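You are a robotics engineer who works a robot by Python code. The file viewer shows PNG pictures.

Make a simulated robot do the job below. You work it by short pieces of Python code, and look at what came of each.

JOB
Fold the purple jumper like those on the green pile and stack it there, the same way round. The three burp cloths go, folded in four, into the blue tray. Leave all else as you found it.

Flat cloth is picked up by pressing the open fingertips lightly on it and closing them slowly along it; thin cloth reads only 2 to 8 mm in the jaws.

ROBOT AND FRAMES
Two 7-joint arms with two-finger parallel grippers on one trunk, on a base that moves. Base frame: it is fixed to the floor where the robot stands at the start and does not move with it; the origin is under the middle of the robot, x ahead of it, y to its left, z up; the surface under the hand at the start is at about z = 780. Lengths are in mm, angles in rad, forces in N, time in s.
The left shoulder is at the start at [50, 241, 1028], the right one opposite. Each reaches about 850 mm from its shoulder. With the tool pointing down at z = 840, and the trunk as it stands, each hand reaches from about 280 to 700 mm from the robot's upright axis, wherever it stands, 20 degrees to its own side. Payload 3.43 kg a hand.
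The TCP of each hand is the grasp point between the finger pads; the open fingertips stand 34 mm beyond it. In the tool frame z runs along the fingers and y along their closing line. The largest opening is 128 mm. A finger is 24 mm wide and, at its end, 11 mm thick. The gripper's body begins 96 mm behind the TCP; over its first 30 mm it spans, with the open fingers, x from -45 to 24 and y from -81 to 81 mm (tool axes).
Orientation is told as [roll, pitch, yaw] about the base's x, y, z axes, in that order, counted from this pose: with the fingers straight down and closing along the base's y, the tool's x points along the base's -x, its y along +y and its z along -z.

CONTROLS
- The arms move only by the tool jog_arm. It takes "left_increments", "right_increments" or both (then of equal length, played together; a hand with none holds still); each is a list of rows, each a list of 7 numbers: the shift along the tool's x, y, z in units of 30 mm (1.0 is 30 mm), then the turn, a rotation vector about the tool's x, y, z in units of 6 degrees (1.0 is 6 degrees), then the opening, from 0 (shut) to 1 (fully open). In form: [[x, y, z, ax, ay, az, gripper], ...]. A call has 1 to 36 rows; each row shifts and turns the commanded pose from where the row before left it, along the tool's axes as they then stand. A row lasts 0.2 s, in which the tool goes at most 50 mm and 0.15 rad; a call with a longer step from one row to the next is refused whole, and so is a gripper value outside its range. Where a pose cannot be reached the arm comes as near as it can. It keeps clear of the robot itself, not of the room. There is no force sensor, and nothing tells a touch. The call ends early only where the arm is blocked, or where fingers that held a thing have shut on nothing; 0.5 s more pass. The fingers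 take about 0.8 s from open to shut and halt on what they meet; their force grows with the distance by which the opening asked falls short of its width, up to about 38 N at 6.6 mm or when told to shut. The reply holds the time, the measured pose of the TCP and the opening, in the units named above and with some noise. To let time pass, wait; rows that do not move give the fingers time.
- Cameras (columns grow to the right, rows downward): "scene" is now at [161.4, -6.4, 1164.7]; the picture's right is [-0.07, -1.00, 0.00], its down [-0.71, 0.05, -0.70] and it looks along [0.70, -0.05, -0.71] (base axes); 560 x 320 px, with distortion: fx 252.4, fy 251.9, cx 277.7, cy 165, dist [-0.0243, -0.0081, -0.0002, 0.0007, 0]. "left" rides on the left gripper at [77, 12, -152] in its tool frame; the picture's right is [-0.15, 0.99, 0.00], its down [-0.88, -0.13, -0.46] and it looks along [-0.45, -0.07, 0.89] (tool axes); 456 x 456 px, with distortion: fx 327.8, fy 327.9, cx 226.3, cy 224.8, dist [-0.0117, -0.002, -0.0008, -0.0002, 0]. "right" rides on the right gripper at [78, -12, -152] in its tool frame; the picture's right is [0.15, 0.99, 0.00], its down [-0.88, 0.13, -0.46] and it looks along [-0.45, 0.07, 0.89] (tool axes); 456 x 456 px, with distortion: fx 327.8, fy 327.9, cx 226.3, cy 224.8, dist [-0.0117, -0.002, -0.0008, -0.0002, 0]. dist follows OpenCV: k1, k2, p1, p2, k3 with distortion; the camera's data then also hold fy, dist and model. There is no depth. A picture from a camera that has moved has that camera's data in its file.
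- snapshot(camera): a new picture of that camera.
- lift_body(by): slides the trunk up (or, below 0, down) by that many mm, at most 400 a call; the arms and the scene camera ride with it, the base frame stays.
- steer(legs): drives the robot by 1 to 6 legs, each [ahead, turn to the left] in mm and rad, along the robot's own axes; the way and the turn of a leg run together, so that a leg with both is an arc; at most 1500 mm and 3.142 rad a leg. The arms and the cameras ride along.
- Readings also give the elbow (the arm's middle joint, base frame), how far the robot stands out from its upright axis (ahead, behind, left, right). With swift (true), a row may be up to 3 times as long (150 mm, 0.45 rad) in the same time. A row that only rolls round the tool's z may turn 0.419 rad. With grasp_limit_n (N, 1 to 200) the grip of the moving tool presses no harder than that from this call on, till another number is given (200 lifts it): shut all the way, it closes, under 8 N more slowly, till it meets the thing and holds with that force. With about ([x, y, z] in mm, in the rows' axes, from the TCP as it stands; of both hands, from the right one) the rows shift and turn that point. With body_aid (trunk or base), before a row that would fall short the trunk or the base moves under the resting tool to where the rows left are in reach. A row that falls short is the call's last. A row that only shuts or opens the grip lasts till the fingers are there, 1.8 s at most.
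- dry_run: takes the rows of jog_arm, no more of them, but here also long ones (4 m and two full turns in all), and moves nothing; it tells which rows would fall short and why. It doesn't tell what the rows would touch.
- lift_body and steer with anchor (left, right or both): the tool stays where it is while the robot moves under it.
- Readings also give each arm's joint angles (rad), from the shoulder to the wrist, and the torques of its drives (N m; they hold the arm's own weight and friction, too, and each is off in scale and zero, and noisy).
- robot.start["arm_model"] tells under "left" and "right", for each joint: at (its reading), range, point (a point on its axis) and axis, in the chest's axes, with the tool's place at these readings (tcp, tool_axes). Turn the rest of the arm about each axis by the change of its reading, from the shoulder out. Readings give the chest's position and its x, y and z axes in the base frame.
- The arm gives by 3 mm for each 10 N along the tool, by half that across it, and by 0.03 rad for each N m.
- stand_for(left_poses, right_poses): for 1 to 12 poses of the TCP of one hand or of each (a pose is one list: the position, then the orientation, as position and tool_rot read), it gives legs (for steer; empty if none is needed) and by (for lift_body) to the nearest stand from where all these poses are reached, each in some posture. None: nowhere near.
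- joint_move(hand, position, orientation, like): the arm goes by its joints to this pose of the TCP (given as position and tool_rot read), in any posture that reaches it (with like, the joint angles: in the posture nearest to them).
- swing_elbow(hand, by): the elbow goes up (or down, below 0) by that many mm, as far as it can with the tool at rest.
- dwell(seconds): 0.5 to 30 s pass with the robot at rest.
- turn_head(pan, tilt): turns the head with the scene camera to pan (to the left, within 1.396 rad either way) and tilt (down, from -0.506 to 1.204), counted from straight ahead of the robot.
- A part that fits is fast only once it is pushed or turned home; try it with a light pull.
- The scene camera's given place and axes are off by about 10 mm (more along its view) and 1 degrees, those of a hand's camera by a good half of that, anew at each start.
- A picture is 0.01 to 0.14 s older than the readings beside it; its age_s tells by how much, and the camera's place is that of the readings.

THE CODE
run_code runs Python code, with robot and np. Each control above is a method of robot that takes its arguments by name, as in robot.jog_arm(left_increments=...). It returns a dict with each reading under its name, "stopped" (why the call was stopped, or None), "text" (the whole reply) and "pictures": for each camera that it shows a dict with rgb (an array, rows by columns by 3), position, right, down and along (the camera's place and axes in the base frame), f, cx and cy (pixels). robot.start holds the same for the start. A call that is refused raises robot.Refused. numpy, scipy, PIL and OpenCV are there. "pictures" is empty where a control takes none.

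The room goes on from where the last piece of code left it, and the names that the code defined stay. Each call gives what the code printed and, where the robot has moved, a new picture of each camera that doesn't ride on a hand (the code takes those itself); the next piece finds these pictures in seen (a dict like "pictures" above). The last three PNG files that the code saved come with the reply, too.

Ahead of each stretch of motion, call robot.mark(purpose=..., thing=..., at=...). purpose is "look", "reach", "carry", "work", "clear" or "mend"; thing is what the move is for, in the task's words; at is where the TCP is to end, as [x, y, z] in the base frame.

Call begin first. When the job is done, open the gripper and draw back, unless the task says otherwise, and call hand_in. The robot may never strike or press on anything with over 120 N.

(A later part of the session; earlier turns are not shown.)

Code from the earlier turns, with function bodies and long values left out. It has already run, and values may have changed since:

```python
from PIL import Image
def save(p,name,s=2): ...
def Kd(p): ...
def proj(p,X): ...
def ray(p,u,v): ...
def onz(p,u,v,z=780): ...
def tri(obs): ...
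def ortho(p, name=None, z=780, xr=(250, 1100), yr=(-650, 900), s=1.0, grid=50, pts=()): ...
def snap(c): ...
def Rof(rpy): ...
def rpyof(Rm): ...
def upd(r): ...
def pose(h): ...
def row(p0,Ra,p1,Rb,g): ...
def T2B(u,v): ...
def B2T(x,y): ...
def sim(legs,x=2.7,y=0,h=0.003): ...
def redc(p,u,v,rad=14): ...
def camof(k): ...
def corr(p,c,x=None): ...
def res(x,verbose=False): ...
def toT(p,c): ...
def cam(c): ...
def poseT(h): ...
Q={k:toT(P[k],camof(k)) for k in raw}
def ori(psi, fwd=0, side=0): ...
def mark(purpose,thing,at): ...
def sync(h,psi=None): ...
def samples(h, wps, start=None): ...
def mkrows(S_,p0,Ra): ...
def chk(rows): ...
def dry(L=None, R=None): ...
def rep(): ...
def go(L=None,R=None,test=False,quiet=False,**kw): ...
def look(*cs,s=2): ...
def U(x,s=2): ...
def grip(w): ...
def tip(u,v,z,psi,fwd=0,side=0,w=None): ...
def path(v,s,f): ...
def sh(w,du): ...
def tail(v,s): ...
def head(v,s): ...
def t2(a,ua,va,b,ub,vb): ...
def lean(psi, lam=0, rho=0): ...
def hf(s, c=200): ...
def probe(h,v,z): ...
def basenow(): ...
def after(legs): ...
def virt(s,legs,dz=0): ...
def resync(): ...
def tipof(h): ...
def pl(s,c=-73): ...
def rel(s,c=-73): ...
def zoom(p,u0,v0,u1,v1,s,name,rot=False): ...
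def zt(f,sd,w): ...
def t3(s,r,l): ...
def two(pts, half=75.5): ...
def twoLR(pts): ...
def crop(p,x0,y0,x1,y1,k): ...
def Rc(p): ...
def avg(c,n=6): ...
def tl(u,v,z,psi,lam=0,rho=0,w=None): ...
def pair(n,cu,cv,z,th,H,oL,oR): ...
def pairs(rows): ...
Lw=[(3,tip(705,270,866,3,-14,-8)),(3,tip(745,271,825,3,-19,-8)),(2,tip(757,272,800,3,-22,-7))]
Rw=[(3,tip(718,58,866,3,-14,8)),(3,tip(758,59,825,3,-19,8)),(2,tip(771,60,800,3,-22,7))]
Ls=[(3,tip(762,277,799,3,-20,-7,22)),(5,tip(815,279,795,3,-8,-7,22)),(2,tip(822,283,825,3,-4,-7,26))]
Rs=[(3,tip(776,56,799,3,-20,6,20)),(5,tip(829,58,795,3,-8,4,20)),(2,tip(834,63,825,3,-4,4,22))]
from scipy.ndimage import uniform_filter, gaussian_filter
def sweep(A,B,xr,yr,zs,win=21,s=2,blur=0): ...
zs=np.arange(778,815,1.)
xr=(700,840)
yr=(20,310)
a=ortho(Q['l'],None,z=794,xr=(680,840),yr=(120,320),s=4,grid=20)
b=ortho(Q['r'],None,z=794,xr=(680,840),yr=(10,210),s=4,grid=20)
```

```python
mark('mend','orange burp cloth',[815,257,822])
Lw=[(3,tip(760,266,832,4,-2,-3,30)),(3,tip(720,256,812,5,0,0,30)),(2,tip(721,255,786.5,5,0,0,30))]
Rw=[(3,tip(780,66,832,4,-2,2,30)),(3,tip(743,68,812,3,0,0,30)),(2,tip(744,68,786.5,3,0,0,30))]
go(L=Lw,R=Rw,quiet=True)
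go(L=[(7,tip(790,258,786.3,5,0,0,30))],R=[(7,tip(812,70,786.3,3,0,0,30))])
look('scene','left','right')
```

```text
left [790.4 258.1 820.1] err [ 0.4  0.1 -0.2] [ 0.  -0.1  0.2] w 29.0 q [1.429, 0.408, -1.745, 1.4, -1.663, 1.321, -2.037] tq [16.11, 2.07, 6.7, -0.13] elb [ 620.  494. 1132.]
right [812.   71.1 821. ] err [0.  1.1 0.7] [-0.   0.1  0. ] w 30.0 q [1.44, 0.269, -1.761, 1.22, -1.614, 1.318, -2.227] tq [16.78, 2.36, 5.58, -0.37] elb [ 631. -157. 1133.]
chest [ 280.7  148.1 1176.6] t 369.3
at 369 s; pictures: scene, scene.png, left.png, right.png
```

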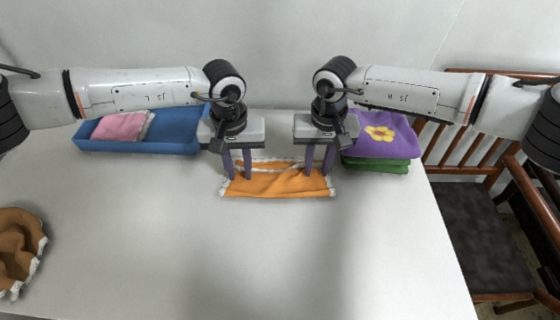

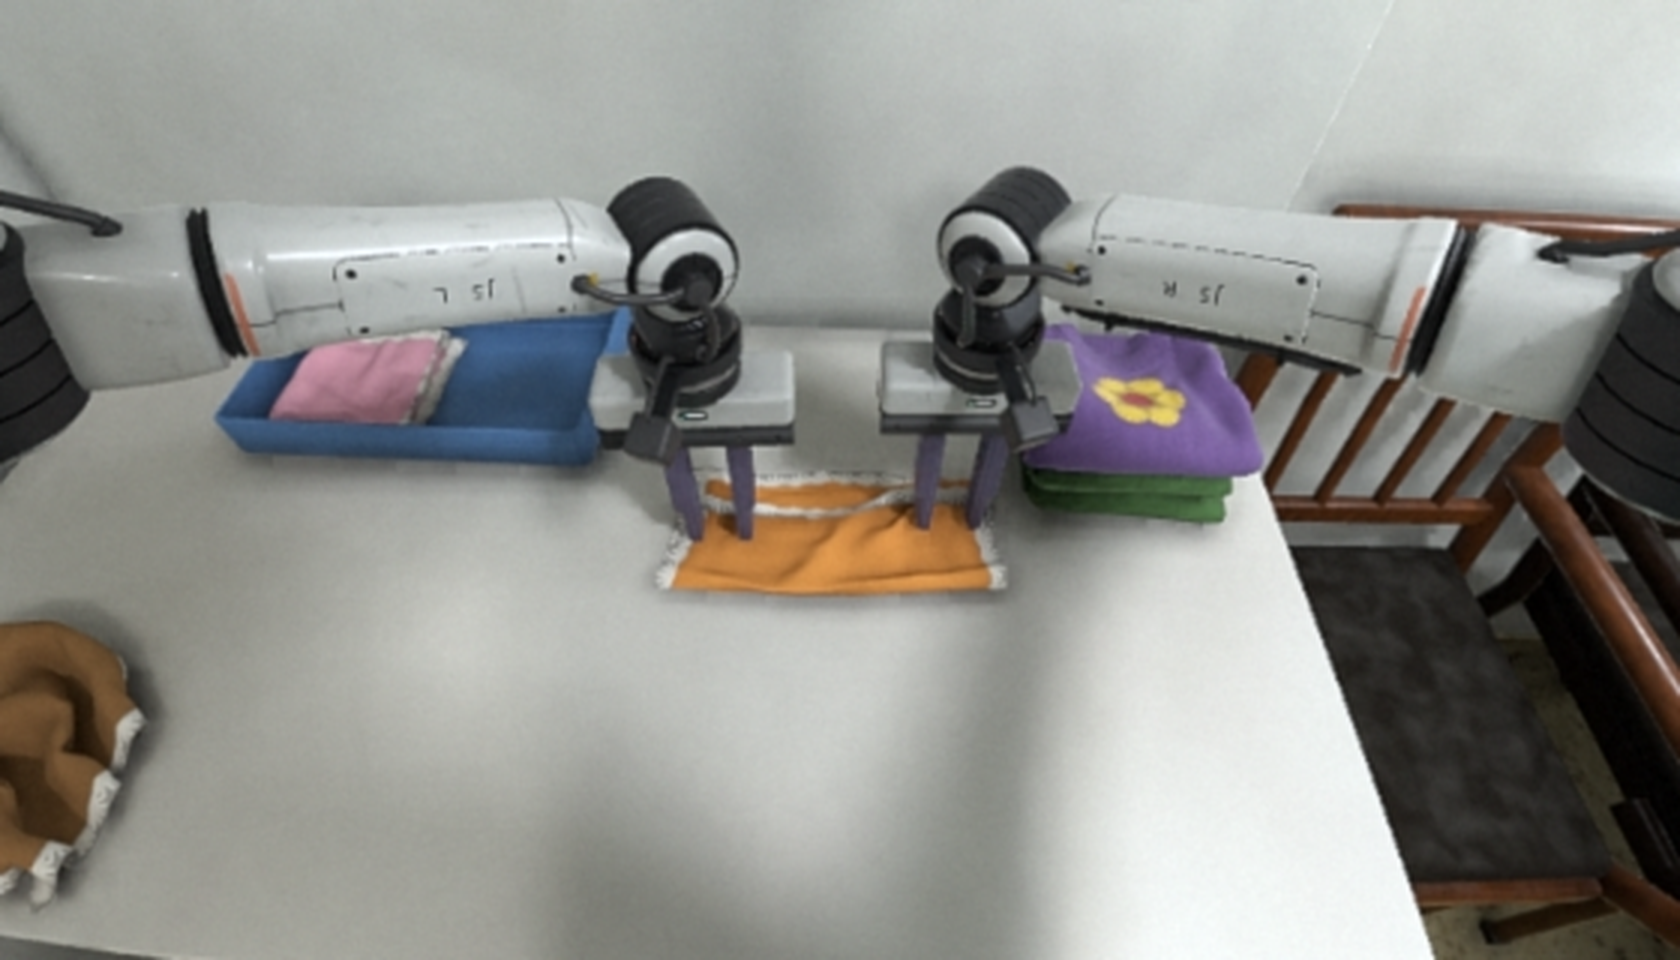

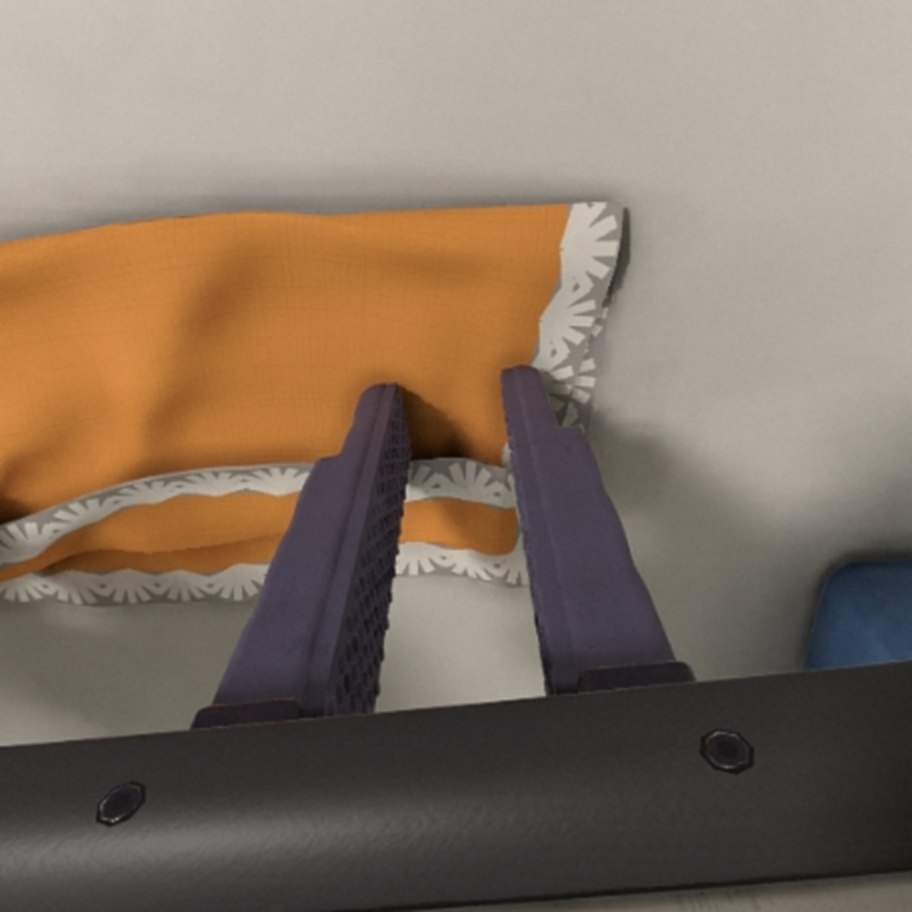

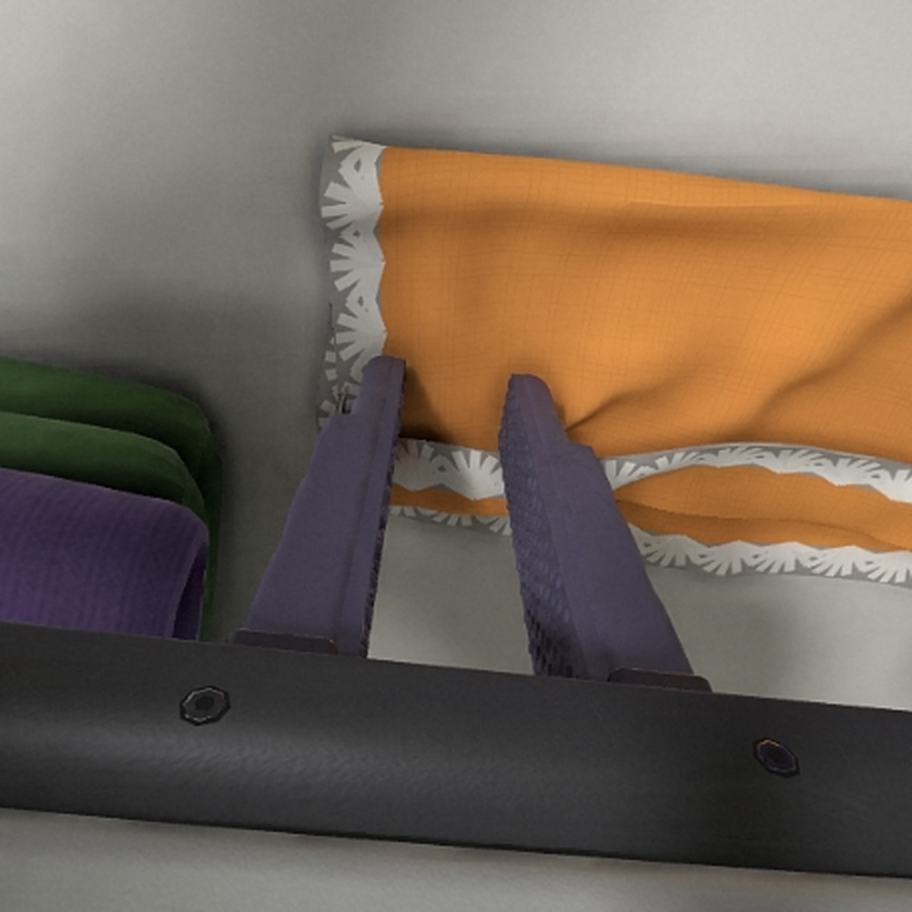

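```python
avg('scene',8); avg('left',4); avg('right',4)
zoom(Q['s'],212,148,345,205,12,'z1.png')
zs=np.arange(778,825,1.); xr=(720,900); yr=(20,310)
for A,B,bl in(('l','r',0),('l','s',3),('r','s',3)):
    S=sweep(Q[A],Q[B],xr,yr,zs,win=33,blur=bl)
    print(A,B)
    for v in (258,215,195,175,155,135,115,100,70):
        out=[]
        for u in (805,812,820,828,860):
            k=S[:,int((xr[1]-u)*2),int((yr[1]-v)*2)]; out.append(f'{u}:{zs[k.argmax()]:.0f}({k.max():.2f})')
        print(v,*out)
a=ortho(Q['l'],None,z=796,xr=(720,890),yr=(120,320),s=4,grid=20); b=ortho(Q['r'],None,z=796,xr=(720,890),yr=(10,210),s=4,grid=20)
Image.fromarray(np.hstack([a,b])).save('o1.png')
```

```text
l r
258 805:778(0.00) 812:778(0.00) 820:778(0.00) 828:778(0.00) 860:789(0.39)
215 805:783(0.73) 812:778(0.65) 820:813(0.29) 828:815(0.47) 860:824(0.05)
195 805:789(0.96) 812:789(0.94) 820:789(0.98) 828:814(0.84) 860:823(0.36)
175 805:790(0.95) 812:778(0.93) 820:788(0.97) 828:793(0.87) 860:788(0.88)
155 805:801(0.94) 812:801(0.90) 820:793(0.96) 828:782(0.78) 860:786(0.76)
135 805:803(0.93) 812:799(0.89) 820:799(0.90) 828:798(0.93) 860:798(0.34)
115 805:807(0.56) 812:803(0.76) 820:792(0.62) 828:778(0.48) 860:794(0.36)
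100 805:816(0.00) 812:789(0.01) 820:787(0.14) 828:788(0.46) 860:781(0.28)
70 805:787(0.00) 812:784(0.00) 820:819(0.00) 828:790(0.00) 860:799(0.00)
l s
258 805:795(0.98) 812:786(0.94) 820:795(0.95) 828:785(0.93) 860:820(0.08)
215 805:782(0.73) 812:824(0.55) 820:822(0.34) 828:785(0.12) 860:824(0.44)
195 805:793(0.99) 812:795(0.98) 820:789(0.97) 828:778(0.87) 860:784(0.36)
175 805:792(0.97) 812:795(0.96) 820:791(0.96) 828:784(0.88) 860:788(0.87)
155 805:793(0.97) 812:793(0.95) 820:793(0.97) 828:812(0.96) 860:786(0.93)
135 805:799(0.96) 812:798(0.94) 820:800(0.95) 828:798(0.96) 860:785(0.91)
115 805:807(0.59) 812:800(0.88) 820:795(0.88) 828:799(0.80) 860:778(0.69)
100 805:783(0.20) 812:781(0.20) 820:795(0.26) 828:794(0.47) 860:802(0.90)
70 805:797(0.00) 812:802(0.00) 820:788(0.00) 828:819(0.00) 860:778(0.00)
r s
258 805:778(0.00) 812:793(0.00) 820:793(0.00) 828:781(0.00) 860:824(0.00)
215 805:789(0.95) 812:790(0.95) 820:790(0.99) 828:785(0.89) 860:796(0.95)
195 805:791(0.99) 812:791(0.97) 820:790(0.98) 828:784(0.92) 860:783(0.96)
175 805:790(0.96) 812:791(0.94) 820:790(0.97) 828:809(0.89) 860:784(0.92)
155 805:792(0.94) 812:784(0.93) 820:794(0.97) 828:782(0.82) 860:782(0.90)
135 805:804(0.90) 812:796(0.95) 820:805(0.97) 828:794(0.97) 860:821(0.00)
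115 805:791(0.96) 812:806(0.91) 820:810(0.82) 828:802(0.63) 860:801(0.25)
100 805:817(0.85) 812:814(0.85) 820:803(0.41) 828:824(0.41) 860:778(0.62)
70 805:793(0.82) 812:782(0.94) 820:807(0.86) 828:791(0.88) 860:787(0.86)
at 369 s; pictures: z1.png, o1.png
```

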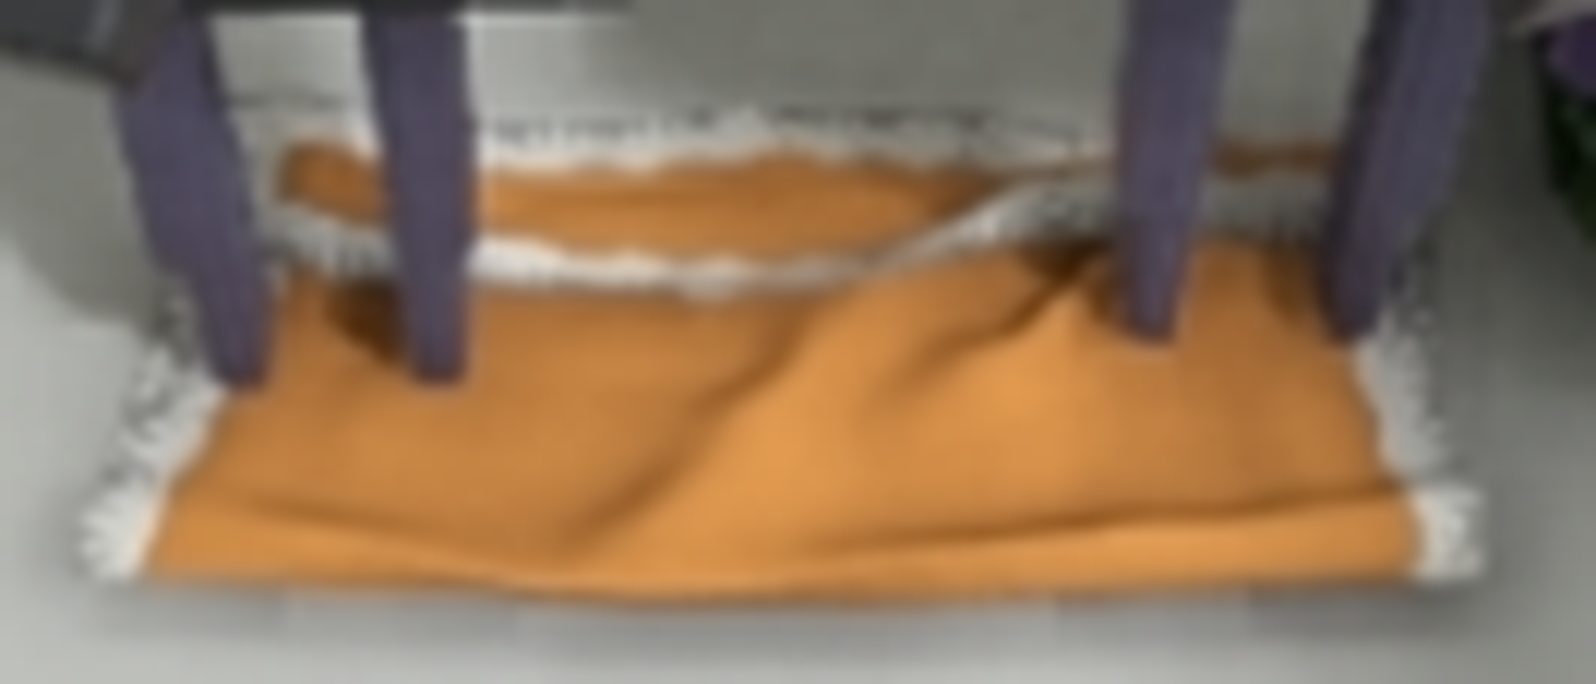

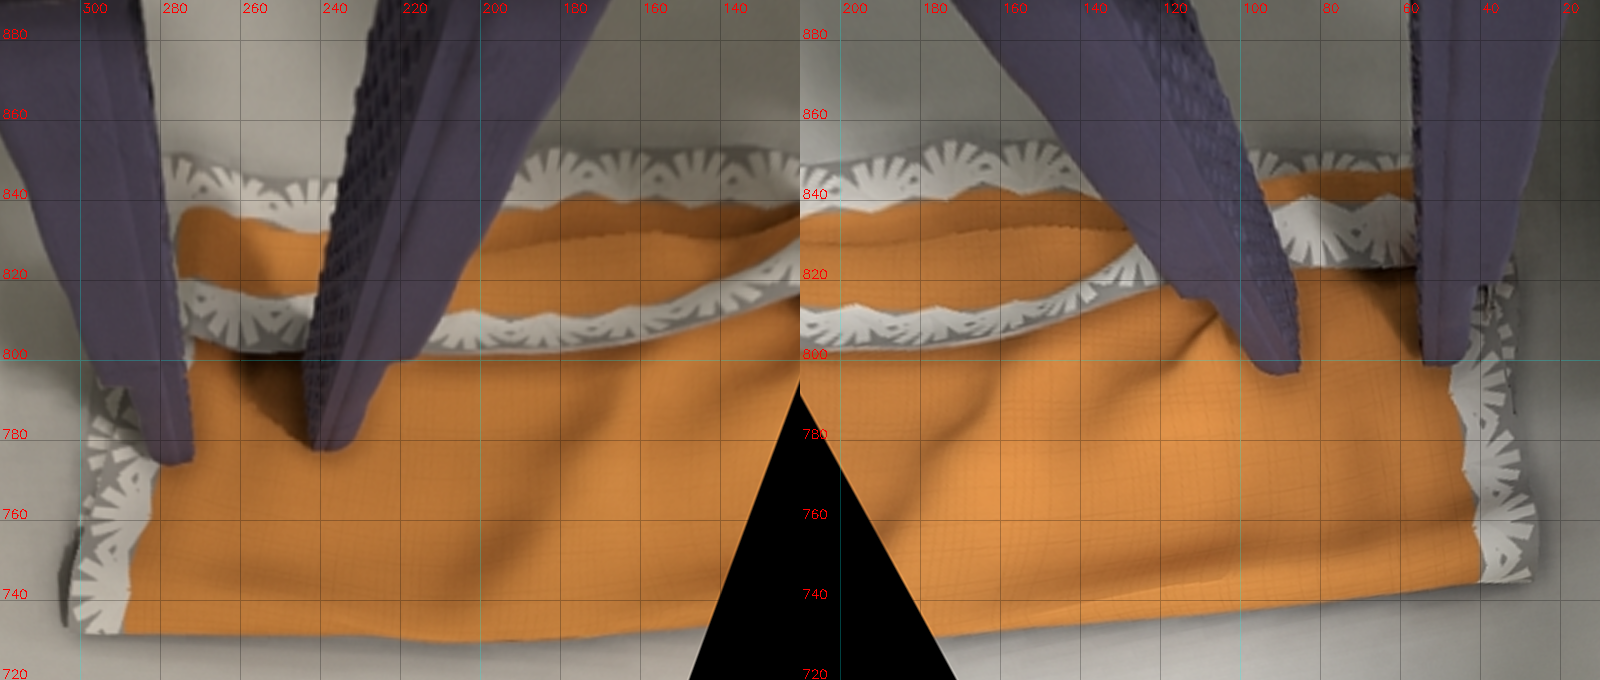

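```python
mark('mend','orange burp cloth',[872,72,823])
go(L=[(2,tip(789,258,782.3,5,0,0,30))],R=[(2,tip(812,70,789.5,3,0,0,30)),(7,tip(872,73,789.5,3,3,0,30))])
avg('scene',4); look('left','right'); zoom(Q['s'],212,140,345,205,12,'z1.png')
```

```text
left [789.3 258.2 817. ] err [0.3 0.2 0.7] [ 0.  -0.2  0.2] w 29.0 q [1.424, 0.41, -1.749, 1.403, -1.67, 1.314, -2.032] tq [14.9, 1.23, 7.0, -0.57] elb [ 620.  494. 1130.]
right [870.1  73.5 823.8] err [-0.1  0.5  0.3] [0.2 0.  0. ] w 30.0 q [1.428, 0.143, -1.737, 0.911, -1.607, 1.299, -2.405] tq [18.16, 2.41, 4.49, -0.72] elb [ 636. -118. 1129.]
chest [ 280.6  147.9 1176.6] t 371.6
at 372 s; pictures: scene, left.png, right.png, z1.png
```

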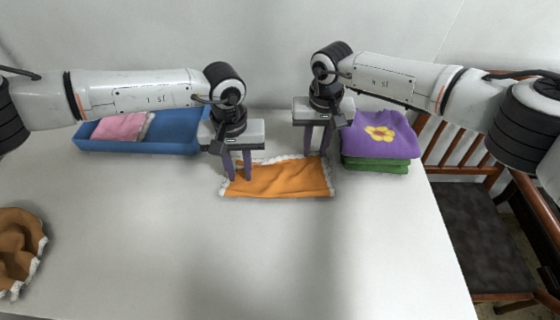

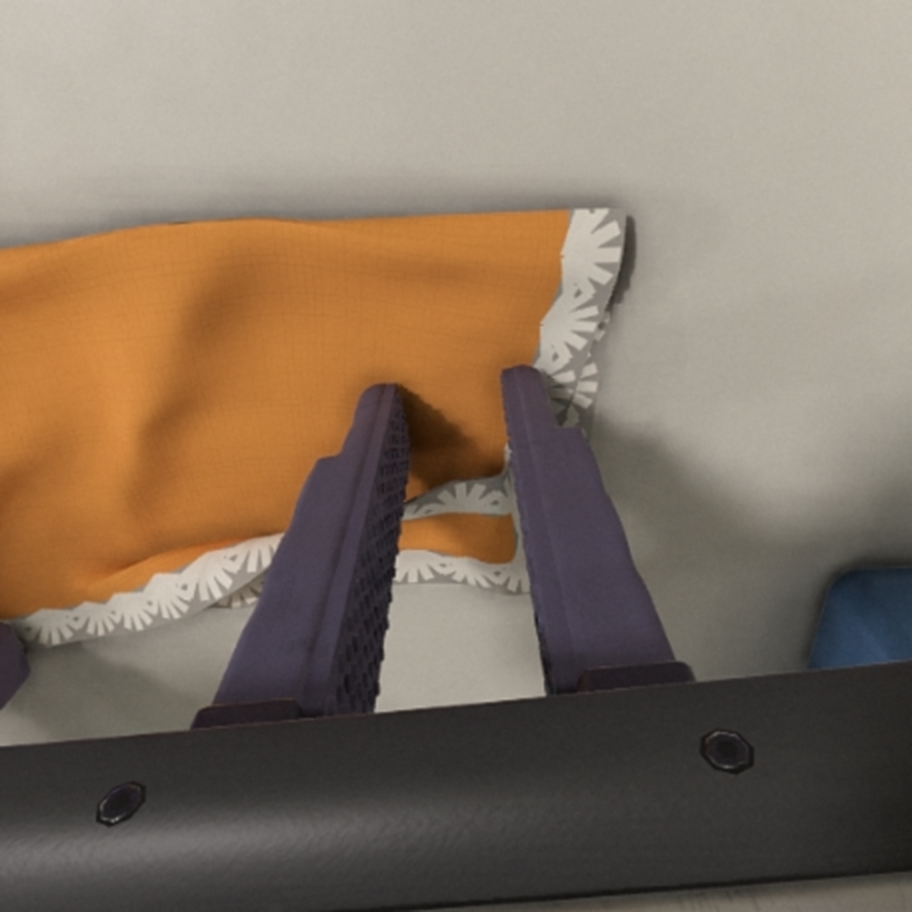

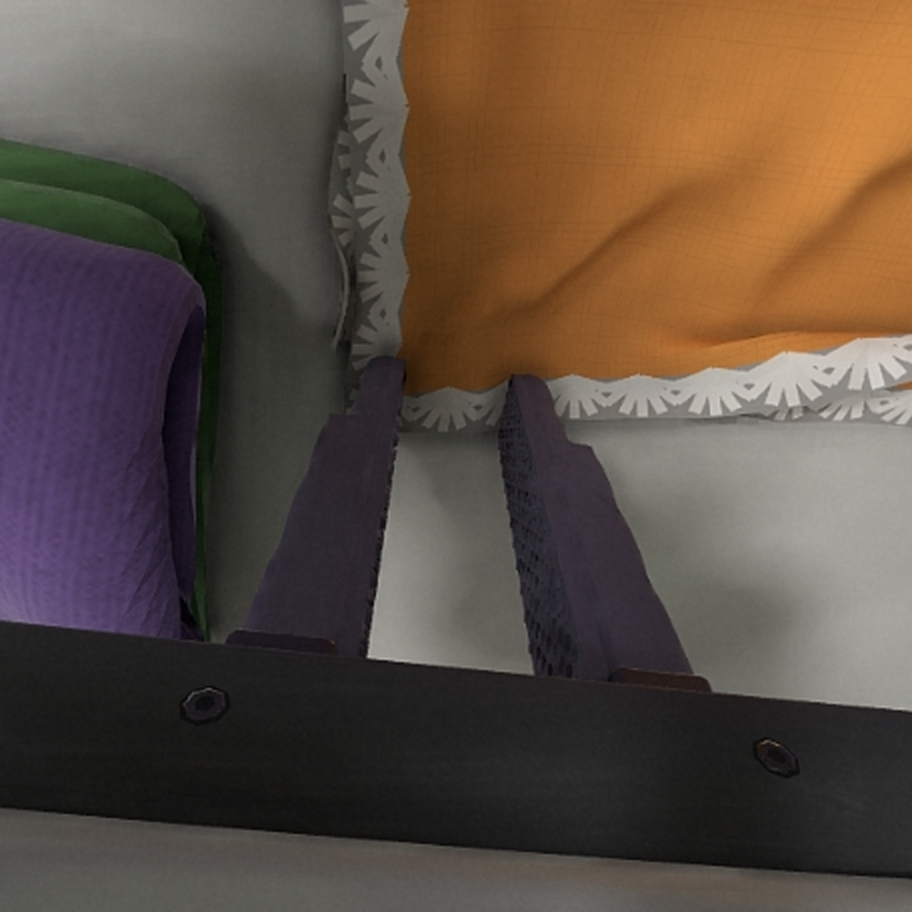

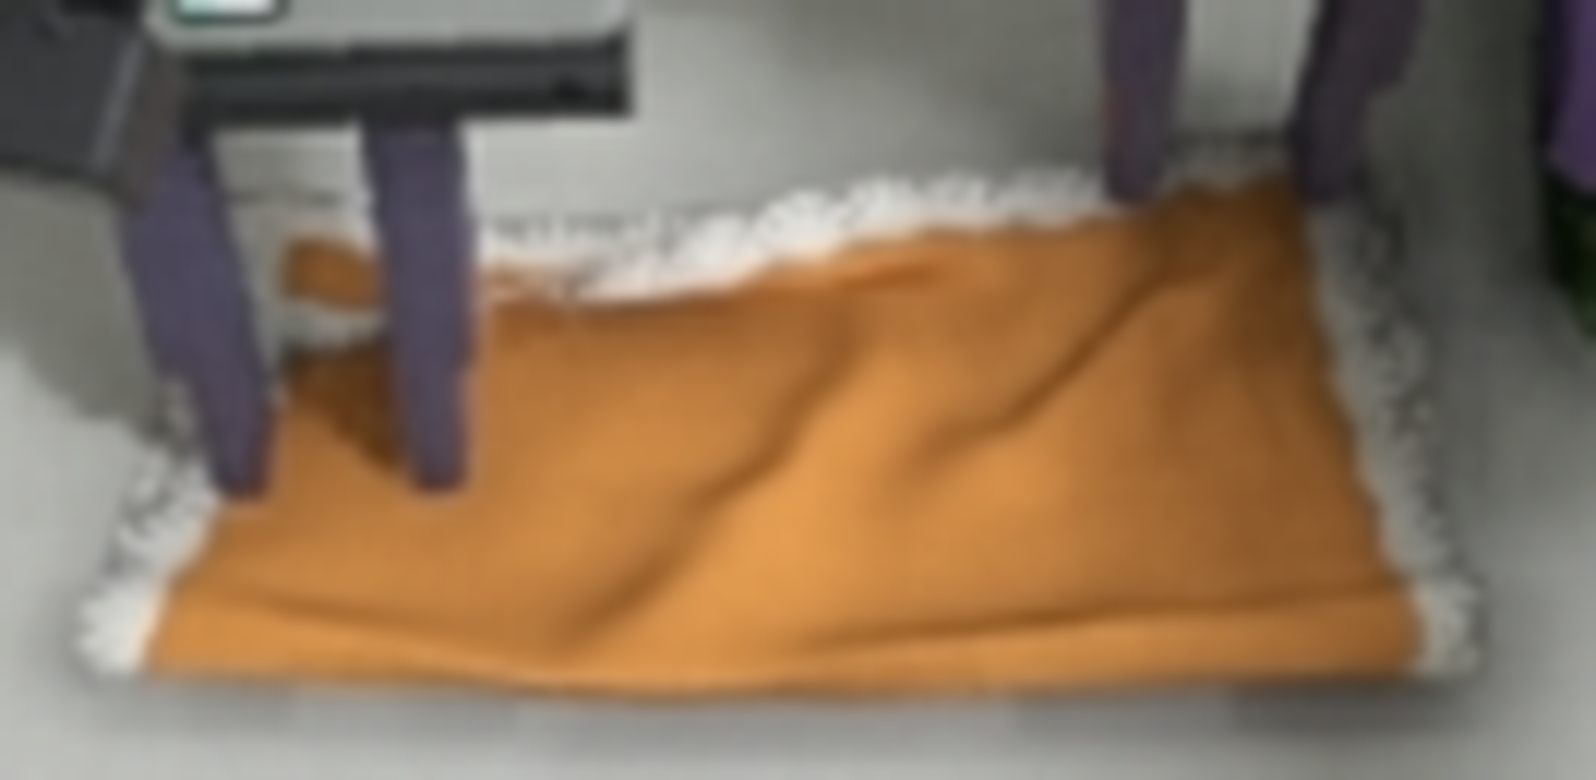

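```python
mark('mend','orange burp cloth',[852,260,824])
go(R=[(2,tip(868,73,782.2,3,3,0,30))],L=[(2,tip(789,258,790,5,0,0,30)),(7,tip(856,262,790,5,2,0,30))])
avg('scene',4); look('left','right'); zoom(Q['s'],212,140,345,205,12,'z1.png')
a=ortho(Q['l'],None,z=787,xr=(720,900),yr=(120,320),s=4,grid=20); b=ortho(Q['r'],None,z=787,xr=(720,900),yr=(10,210),s=4,grid=20)
Image.fromarray(np.hstack([a,b])).save('o1.png')
```

```text
left [854.8 262.2 824.5] err [0.  0.2 0.5] [0.1 0.1 0.2] w 29.0 q [1.424, 0.29, -1.714, 1.079, -1.634, 1.318, -2.241] tq [16.63, 1.8, 5.96, -0.54] elb [ 630.  458. 1129.]
right [866.7  73.4 817.5] err [0.5 0.4 1.3] [ 0.  -0.1  0. ] w 30.0 q [1.419, 0.15, -1.744, 0.932, -1.616, 1.286, -2.389] tq [16.82, 1.98, 4.47, -0.96] elb [ 635. -120. 1126.]
chest [ 280.6  148.  1176.6] t 373.9
at 374 s; pictures: scene, right.png, z1.png, o1.png
```

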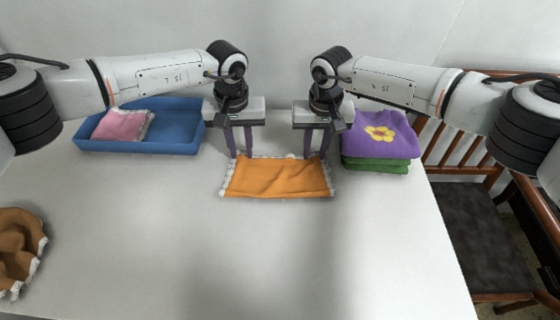

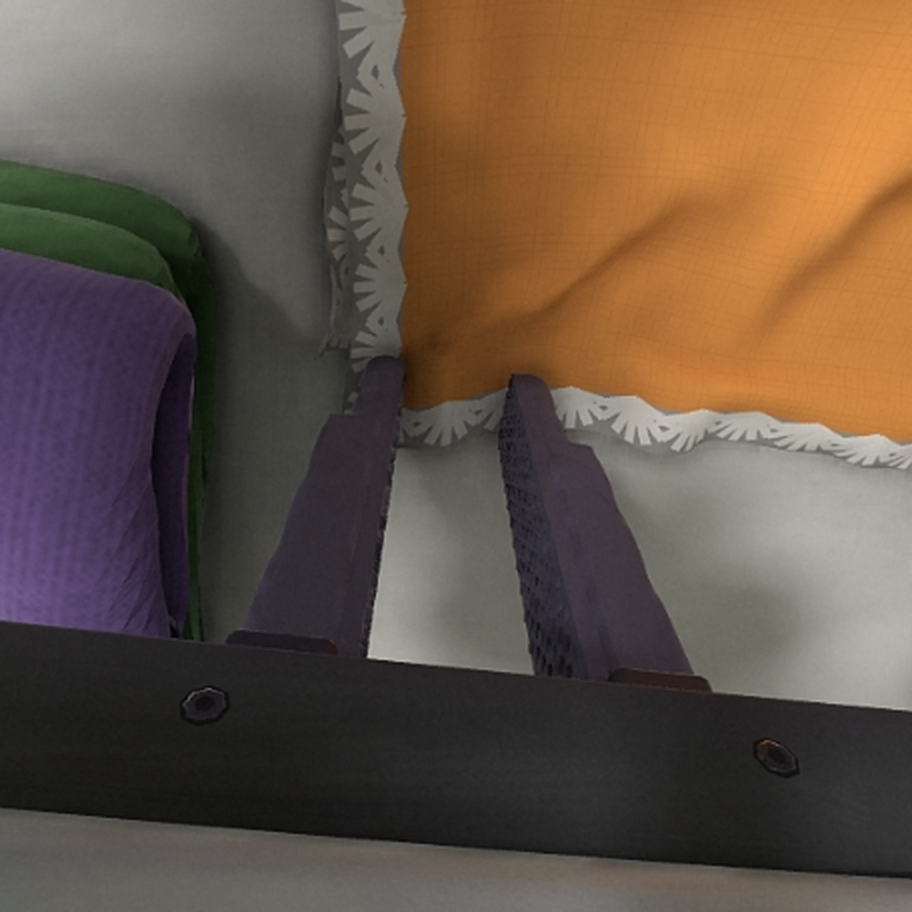

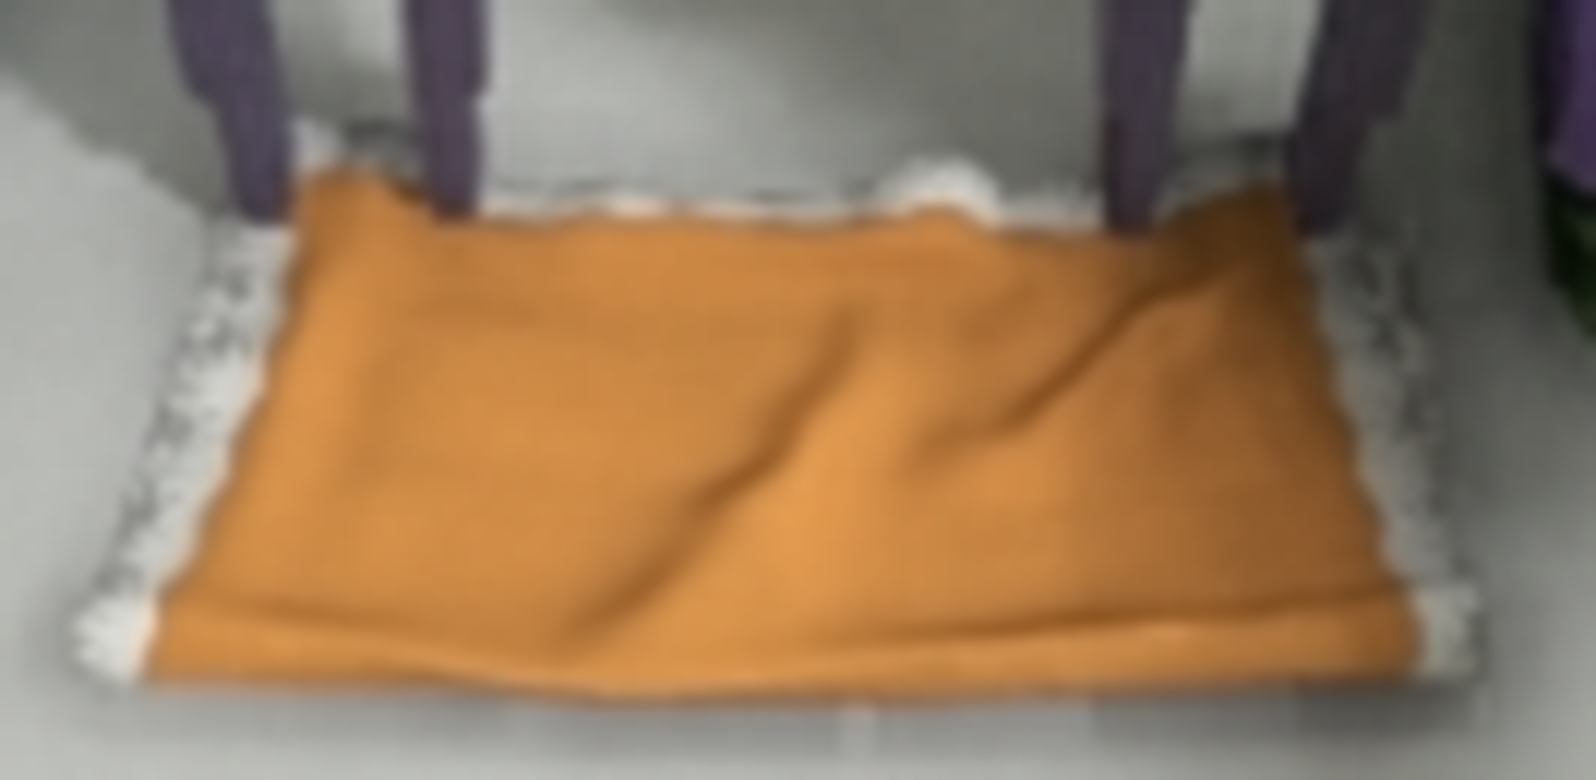

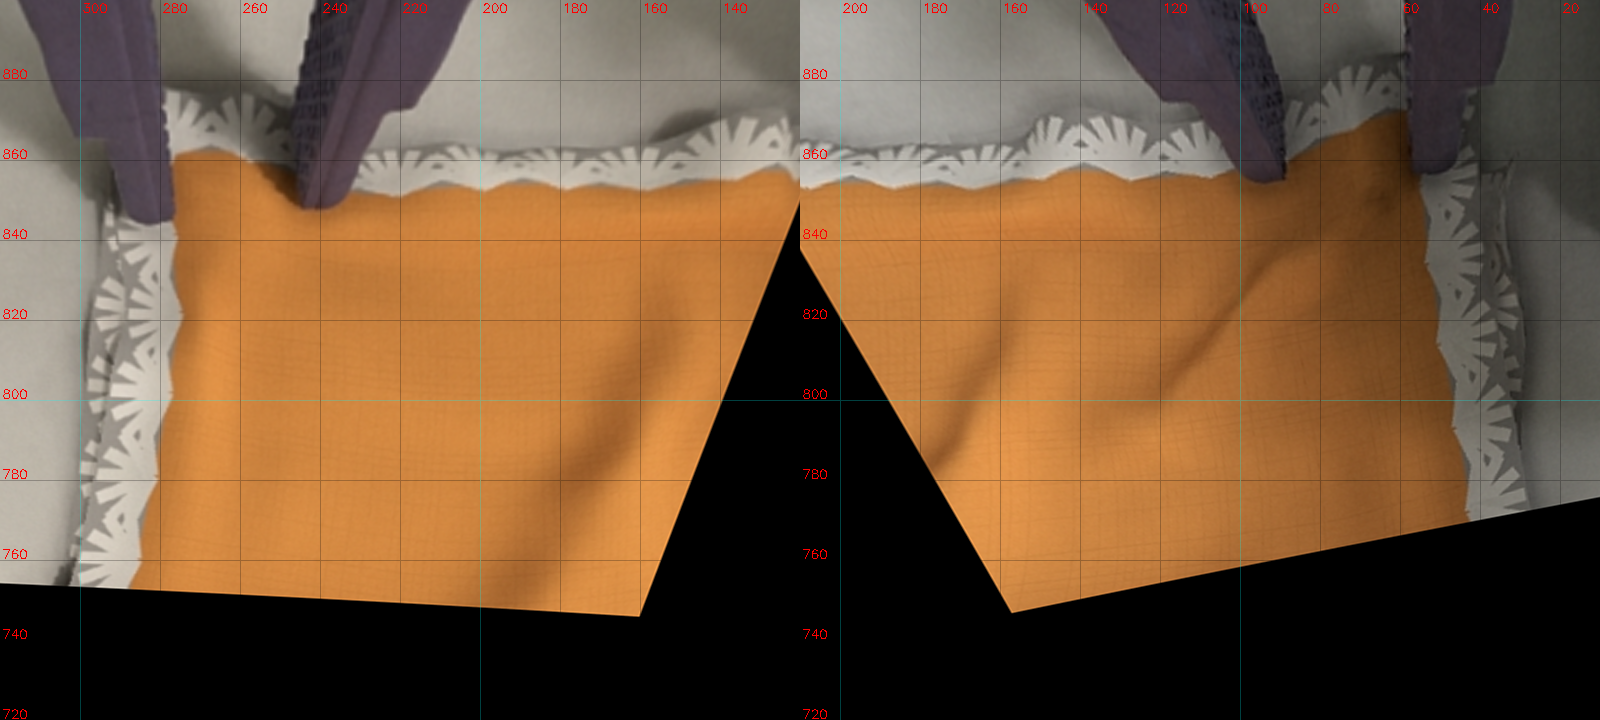

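```python
mark('mend','orange burp cloth',[868,270,815])
go(L=[(2,tip(865,269,793,2,2,0,34)),(2,tip(868,271,781.3,0,2,0,34))],R=[(2,tip(872,68,792,3,3,0,34)),(2,tip(875,65,781.4,3,3,0,34))],quiet=True)
look('left','right')
go(L=[(6,tip(868,264,781.1,0,2,0,0))],R=[(6,tip(875,72,781.2,3,3,0,0))])
Q['l0']=cam('left'); Q['r0']=cam('right'); Image.fromarray(np.hstack([Q['r0']['rgb'],Q['l0']['rgb']])).resize((1600,800),Image.LANCZOS).save('z1.png')
```

```text
left [867.  264.8 816.7] err [0.2 0.8 1.6] [ 0.1  0.2 -0.1] w 2.0 q [1.407, 0.251, -1.712, 0.977, -1.627, 1.309, -2.395] tq [15.82, 0.73, 5.4, -0.53] elb [ 632.  446. 1124.]
right [873.7  72.4 817. ] err [0.5 0.4 1.8] [-0.1 -0.1  0.1] w 2.2 q [1.414, 0.126, -1.738, 0.869, -1.611, 1.29, -2.428] tq [16.82, 1.85, 3.93, -0.41] elb [ 636. -113. 1125.]
chest [ 280.3  148.  1176.6] t 376.8
at 377 s; pictures: scene, left.png, right.png, z1.png
```

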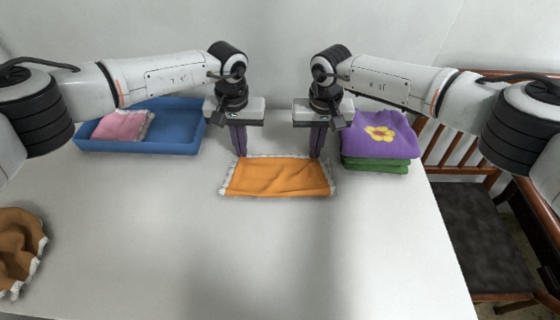

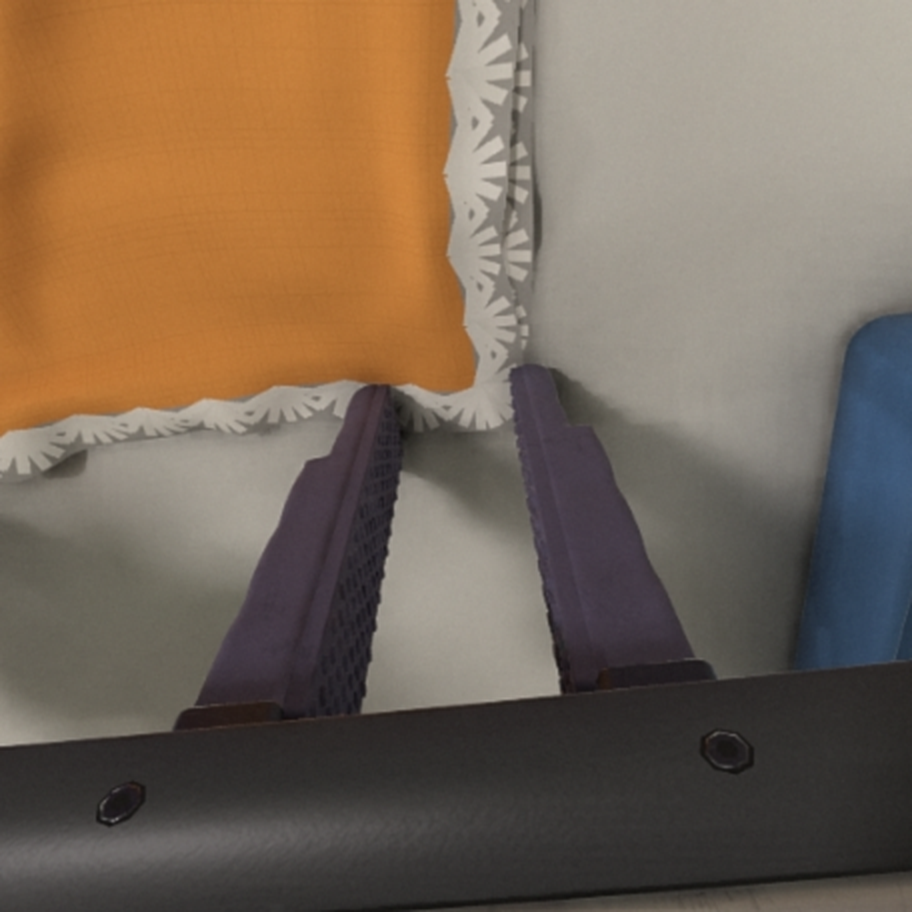

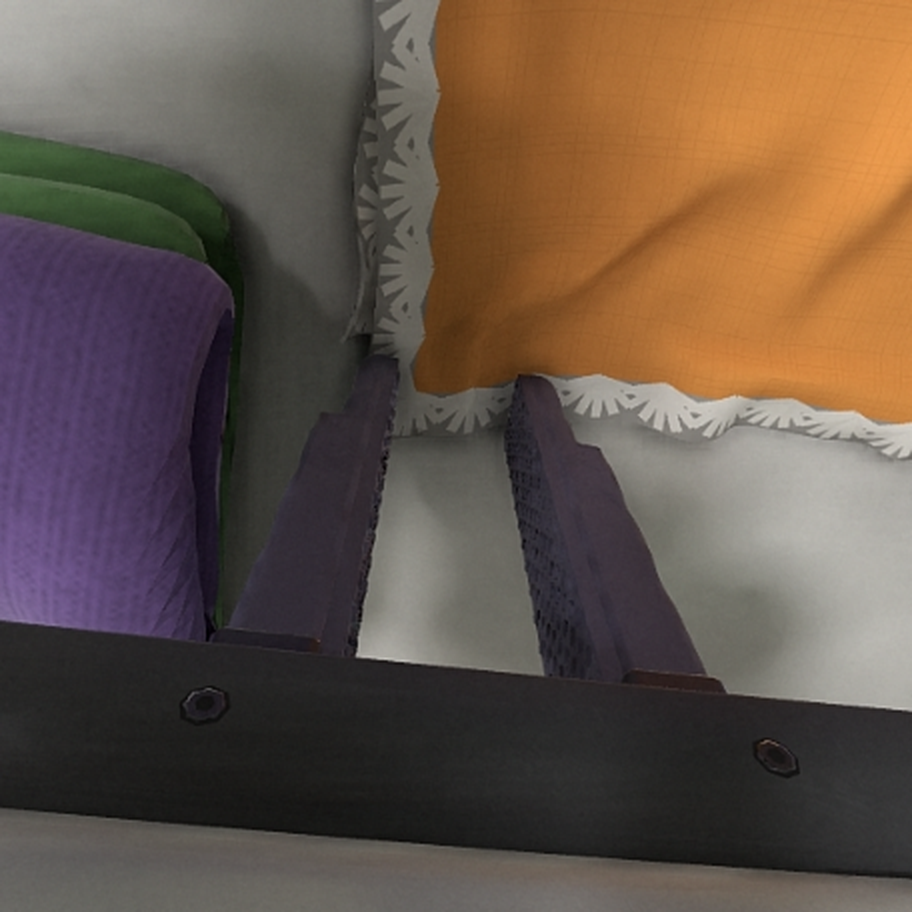

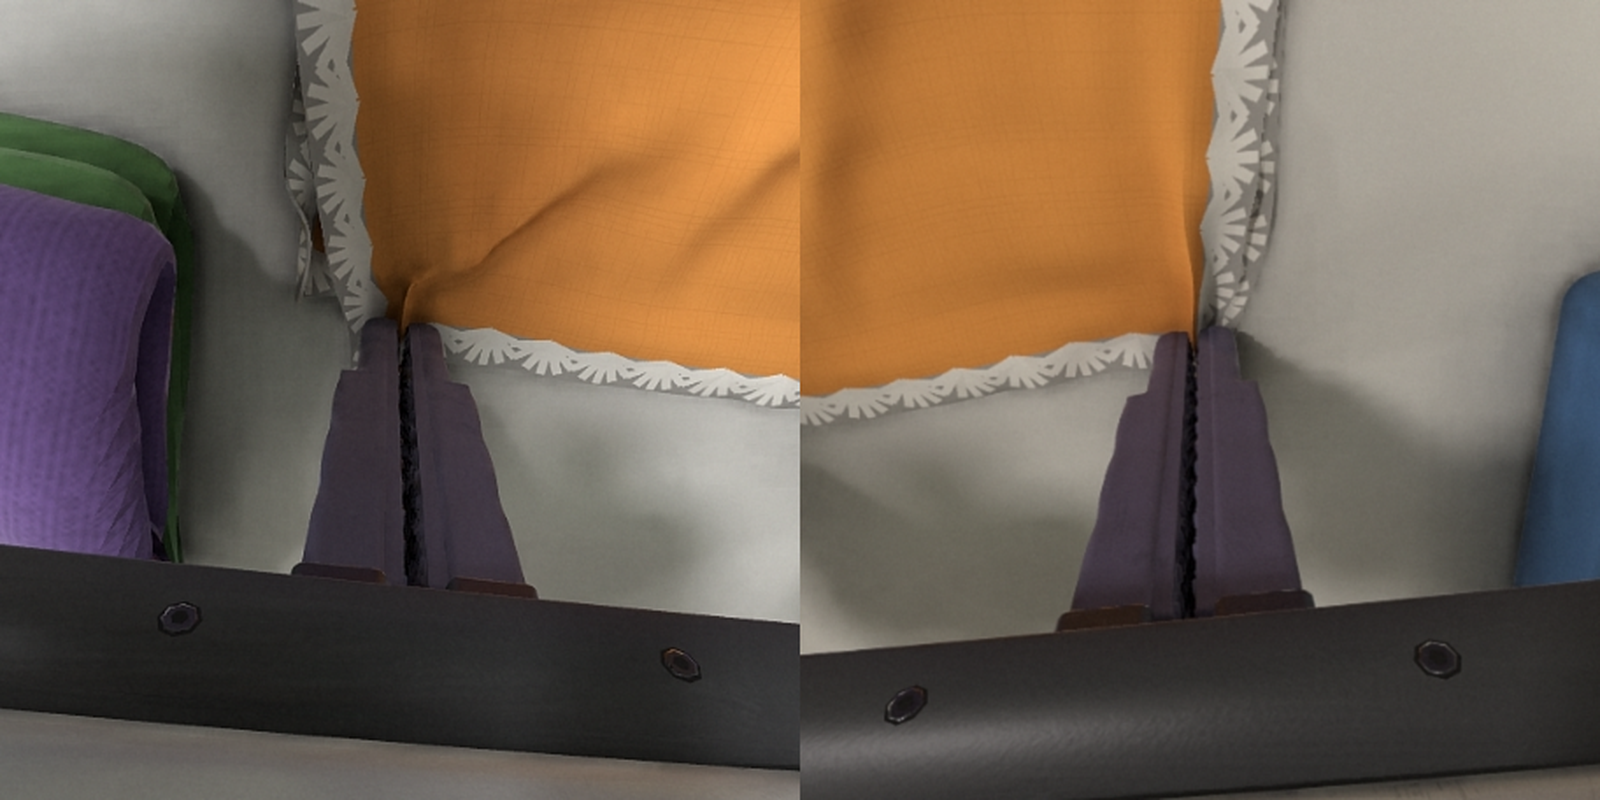

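```python
import inspect
look('scene','right','left')
rep()
```

```text
left [867.  264.8 816.7] err [0.2 0.8 1.6] [ 0.1  0.2 -0.1] w 2.0 q [1.407, 0.251, -1.712, 0.977, -1.627, 1.309, -2.395] tq [15.82, 0.73, 5.4, -0.53] elb [ 632.  446. 1124.]
right [873.7  72.4 817. ] err [0.5 0.4 1.8] [-0.1 -0.1  0.1] w 2.2 q [1.414, 0.126, -1.738, 0.869, -1.611, 1.29, -2.428] tq [16.82, 1.85, 3.93, -0.41] elb [ 636. -113. 1125.]
chest [ 280.3  148.  1176.6] t 376.8
at 377 s; pictures: scene.png, right.png, left.png
```

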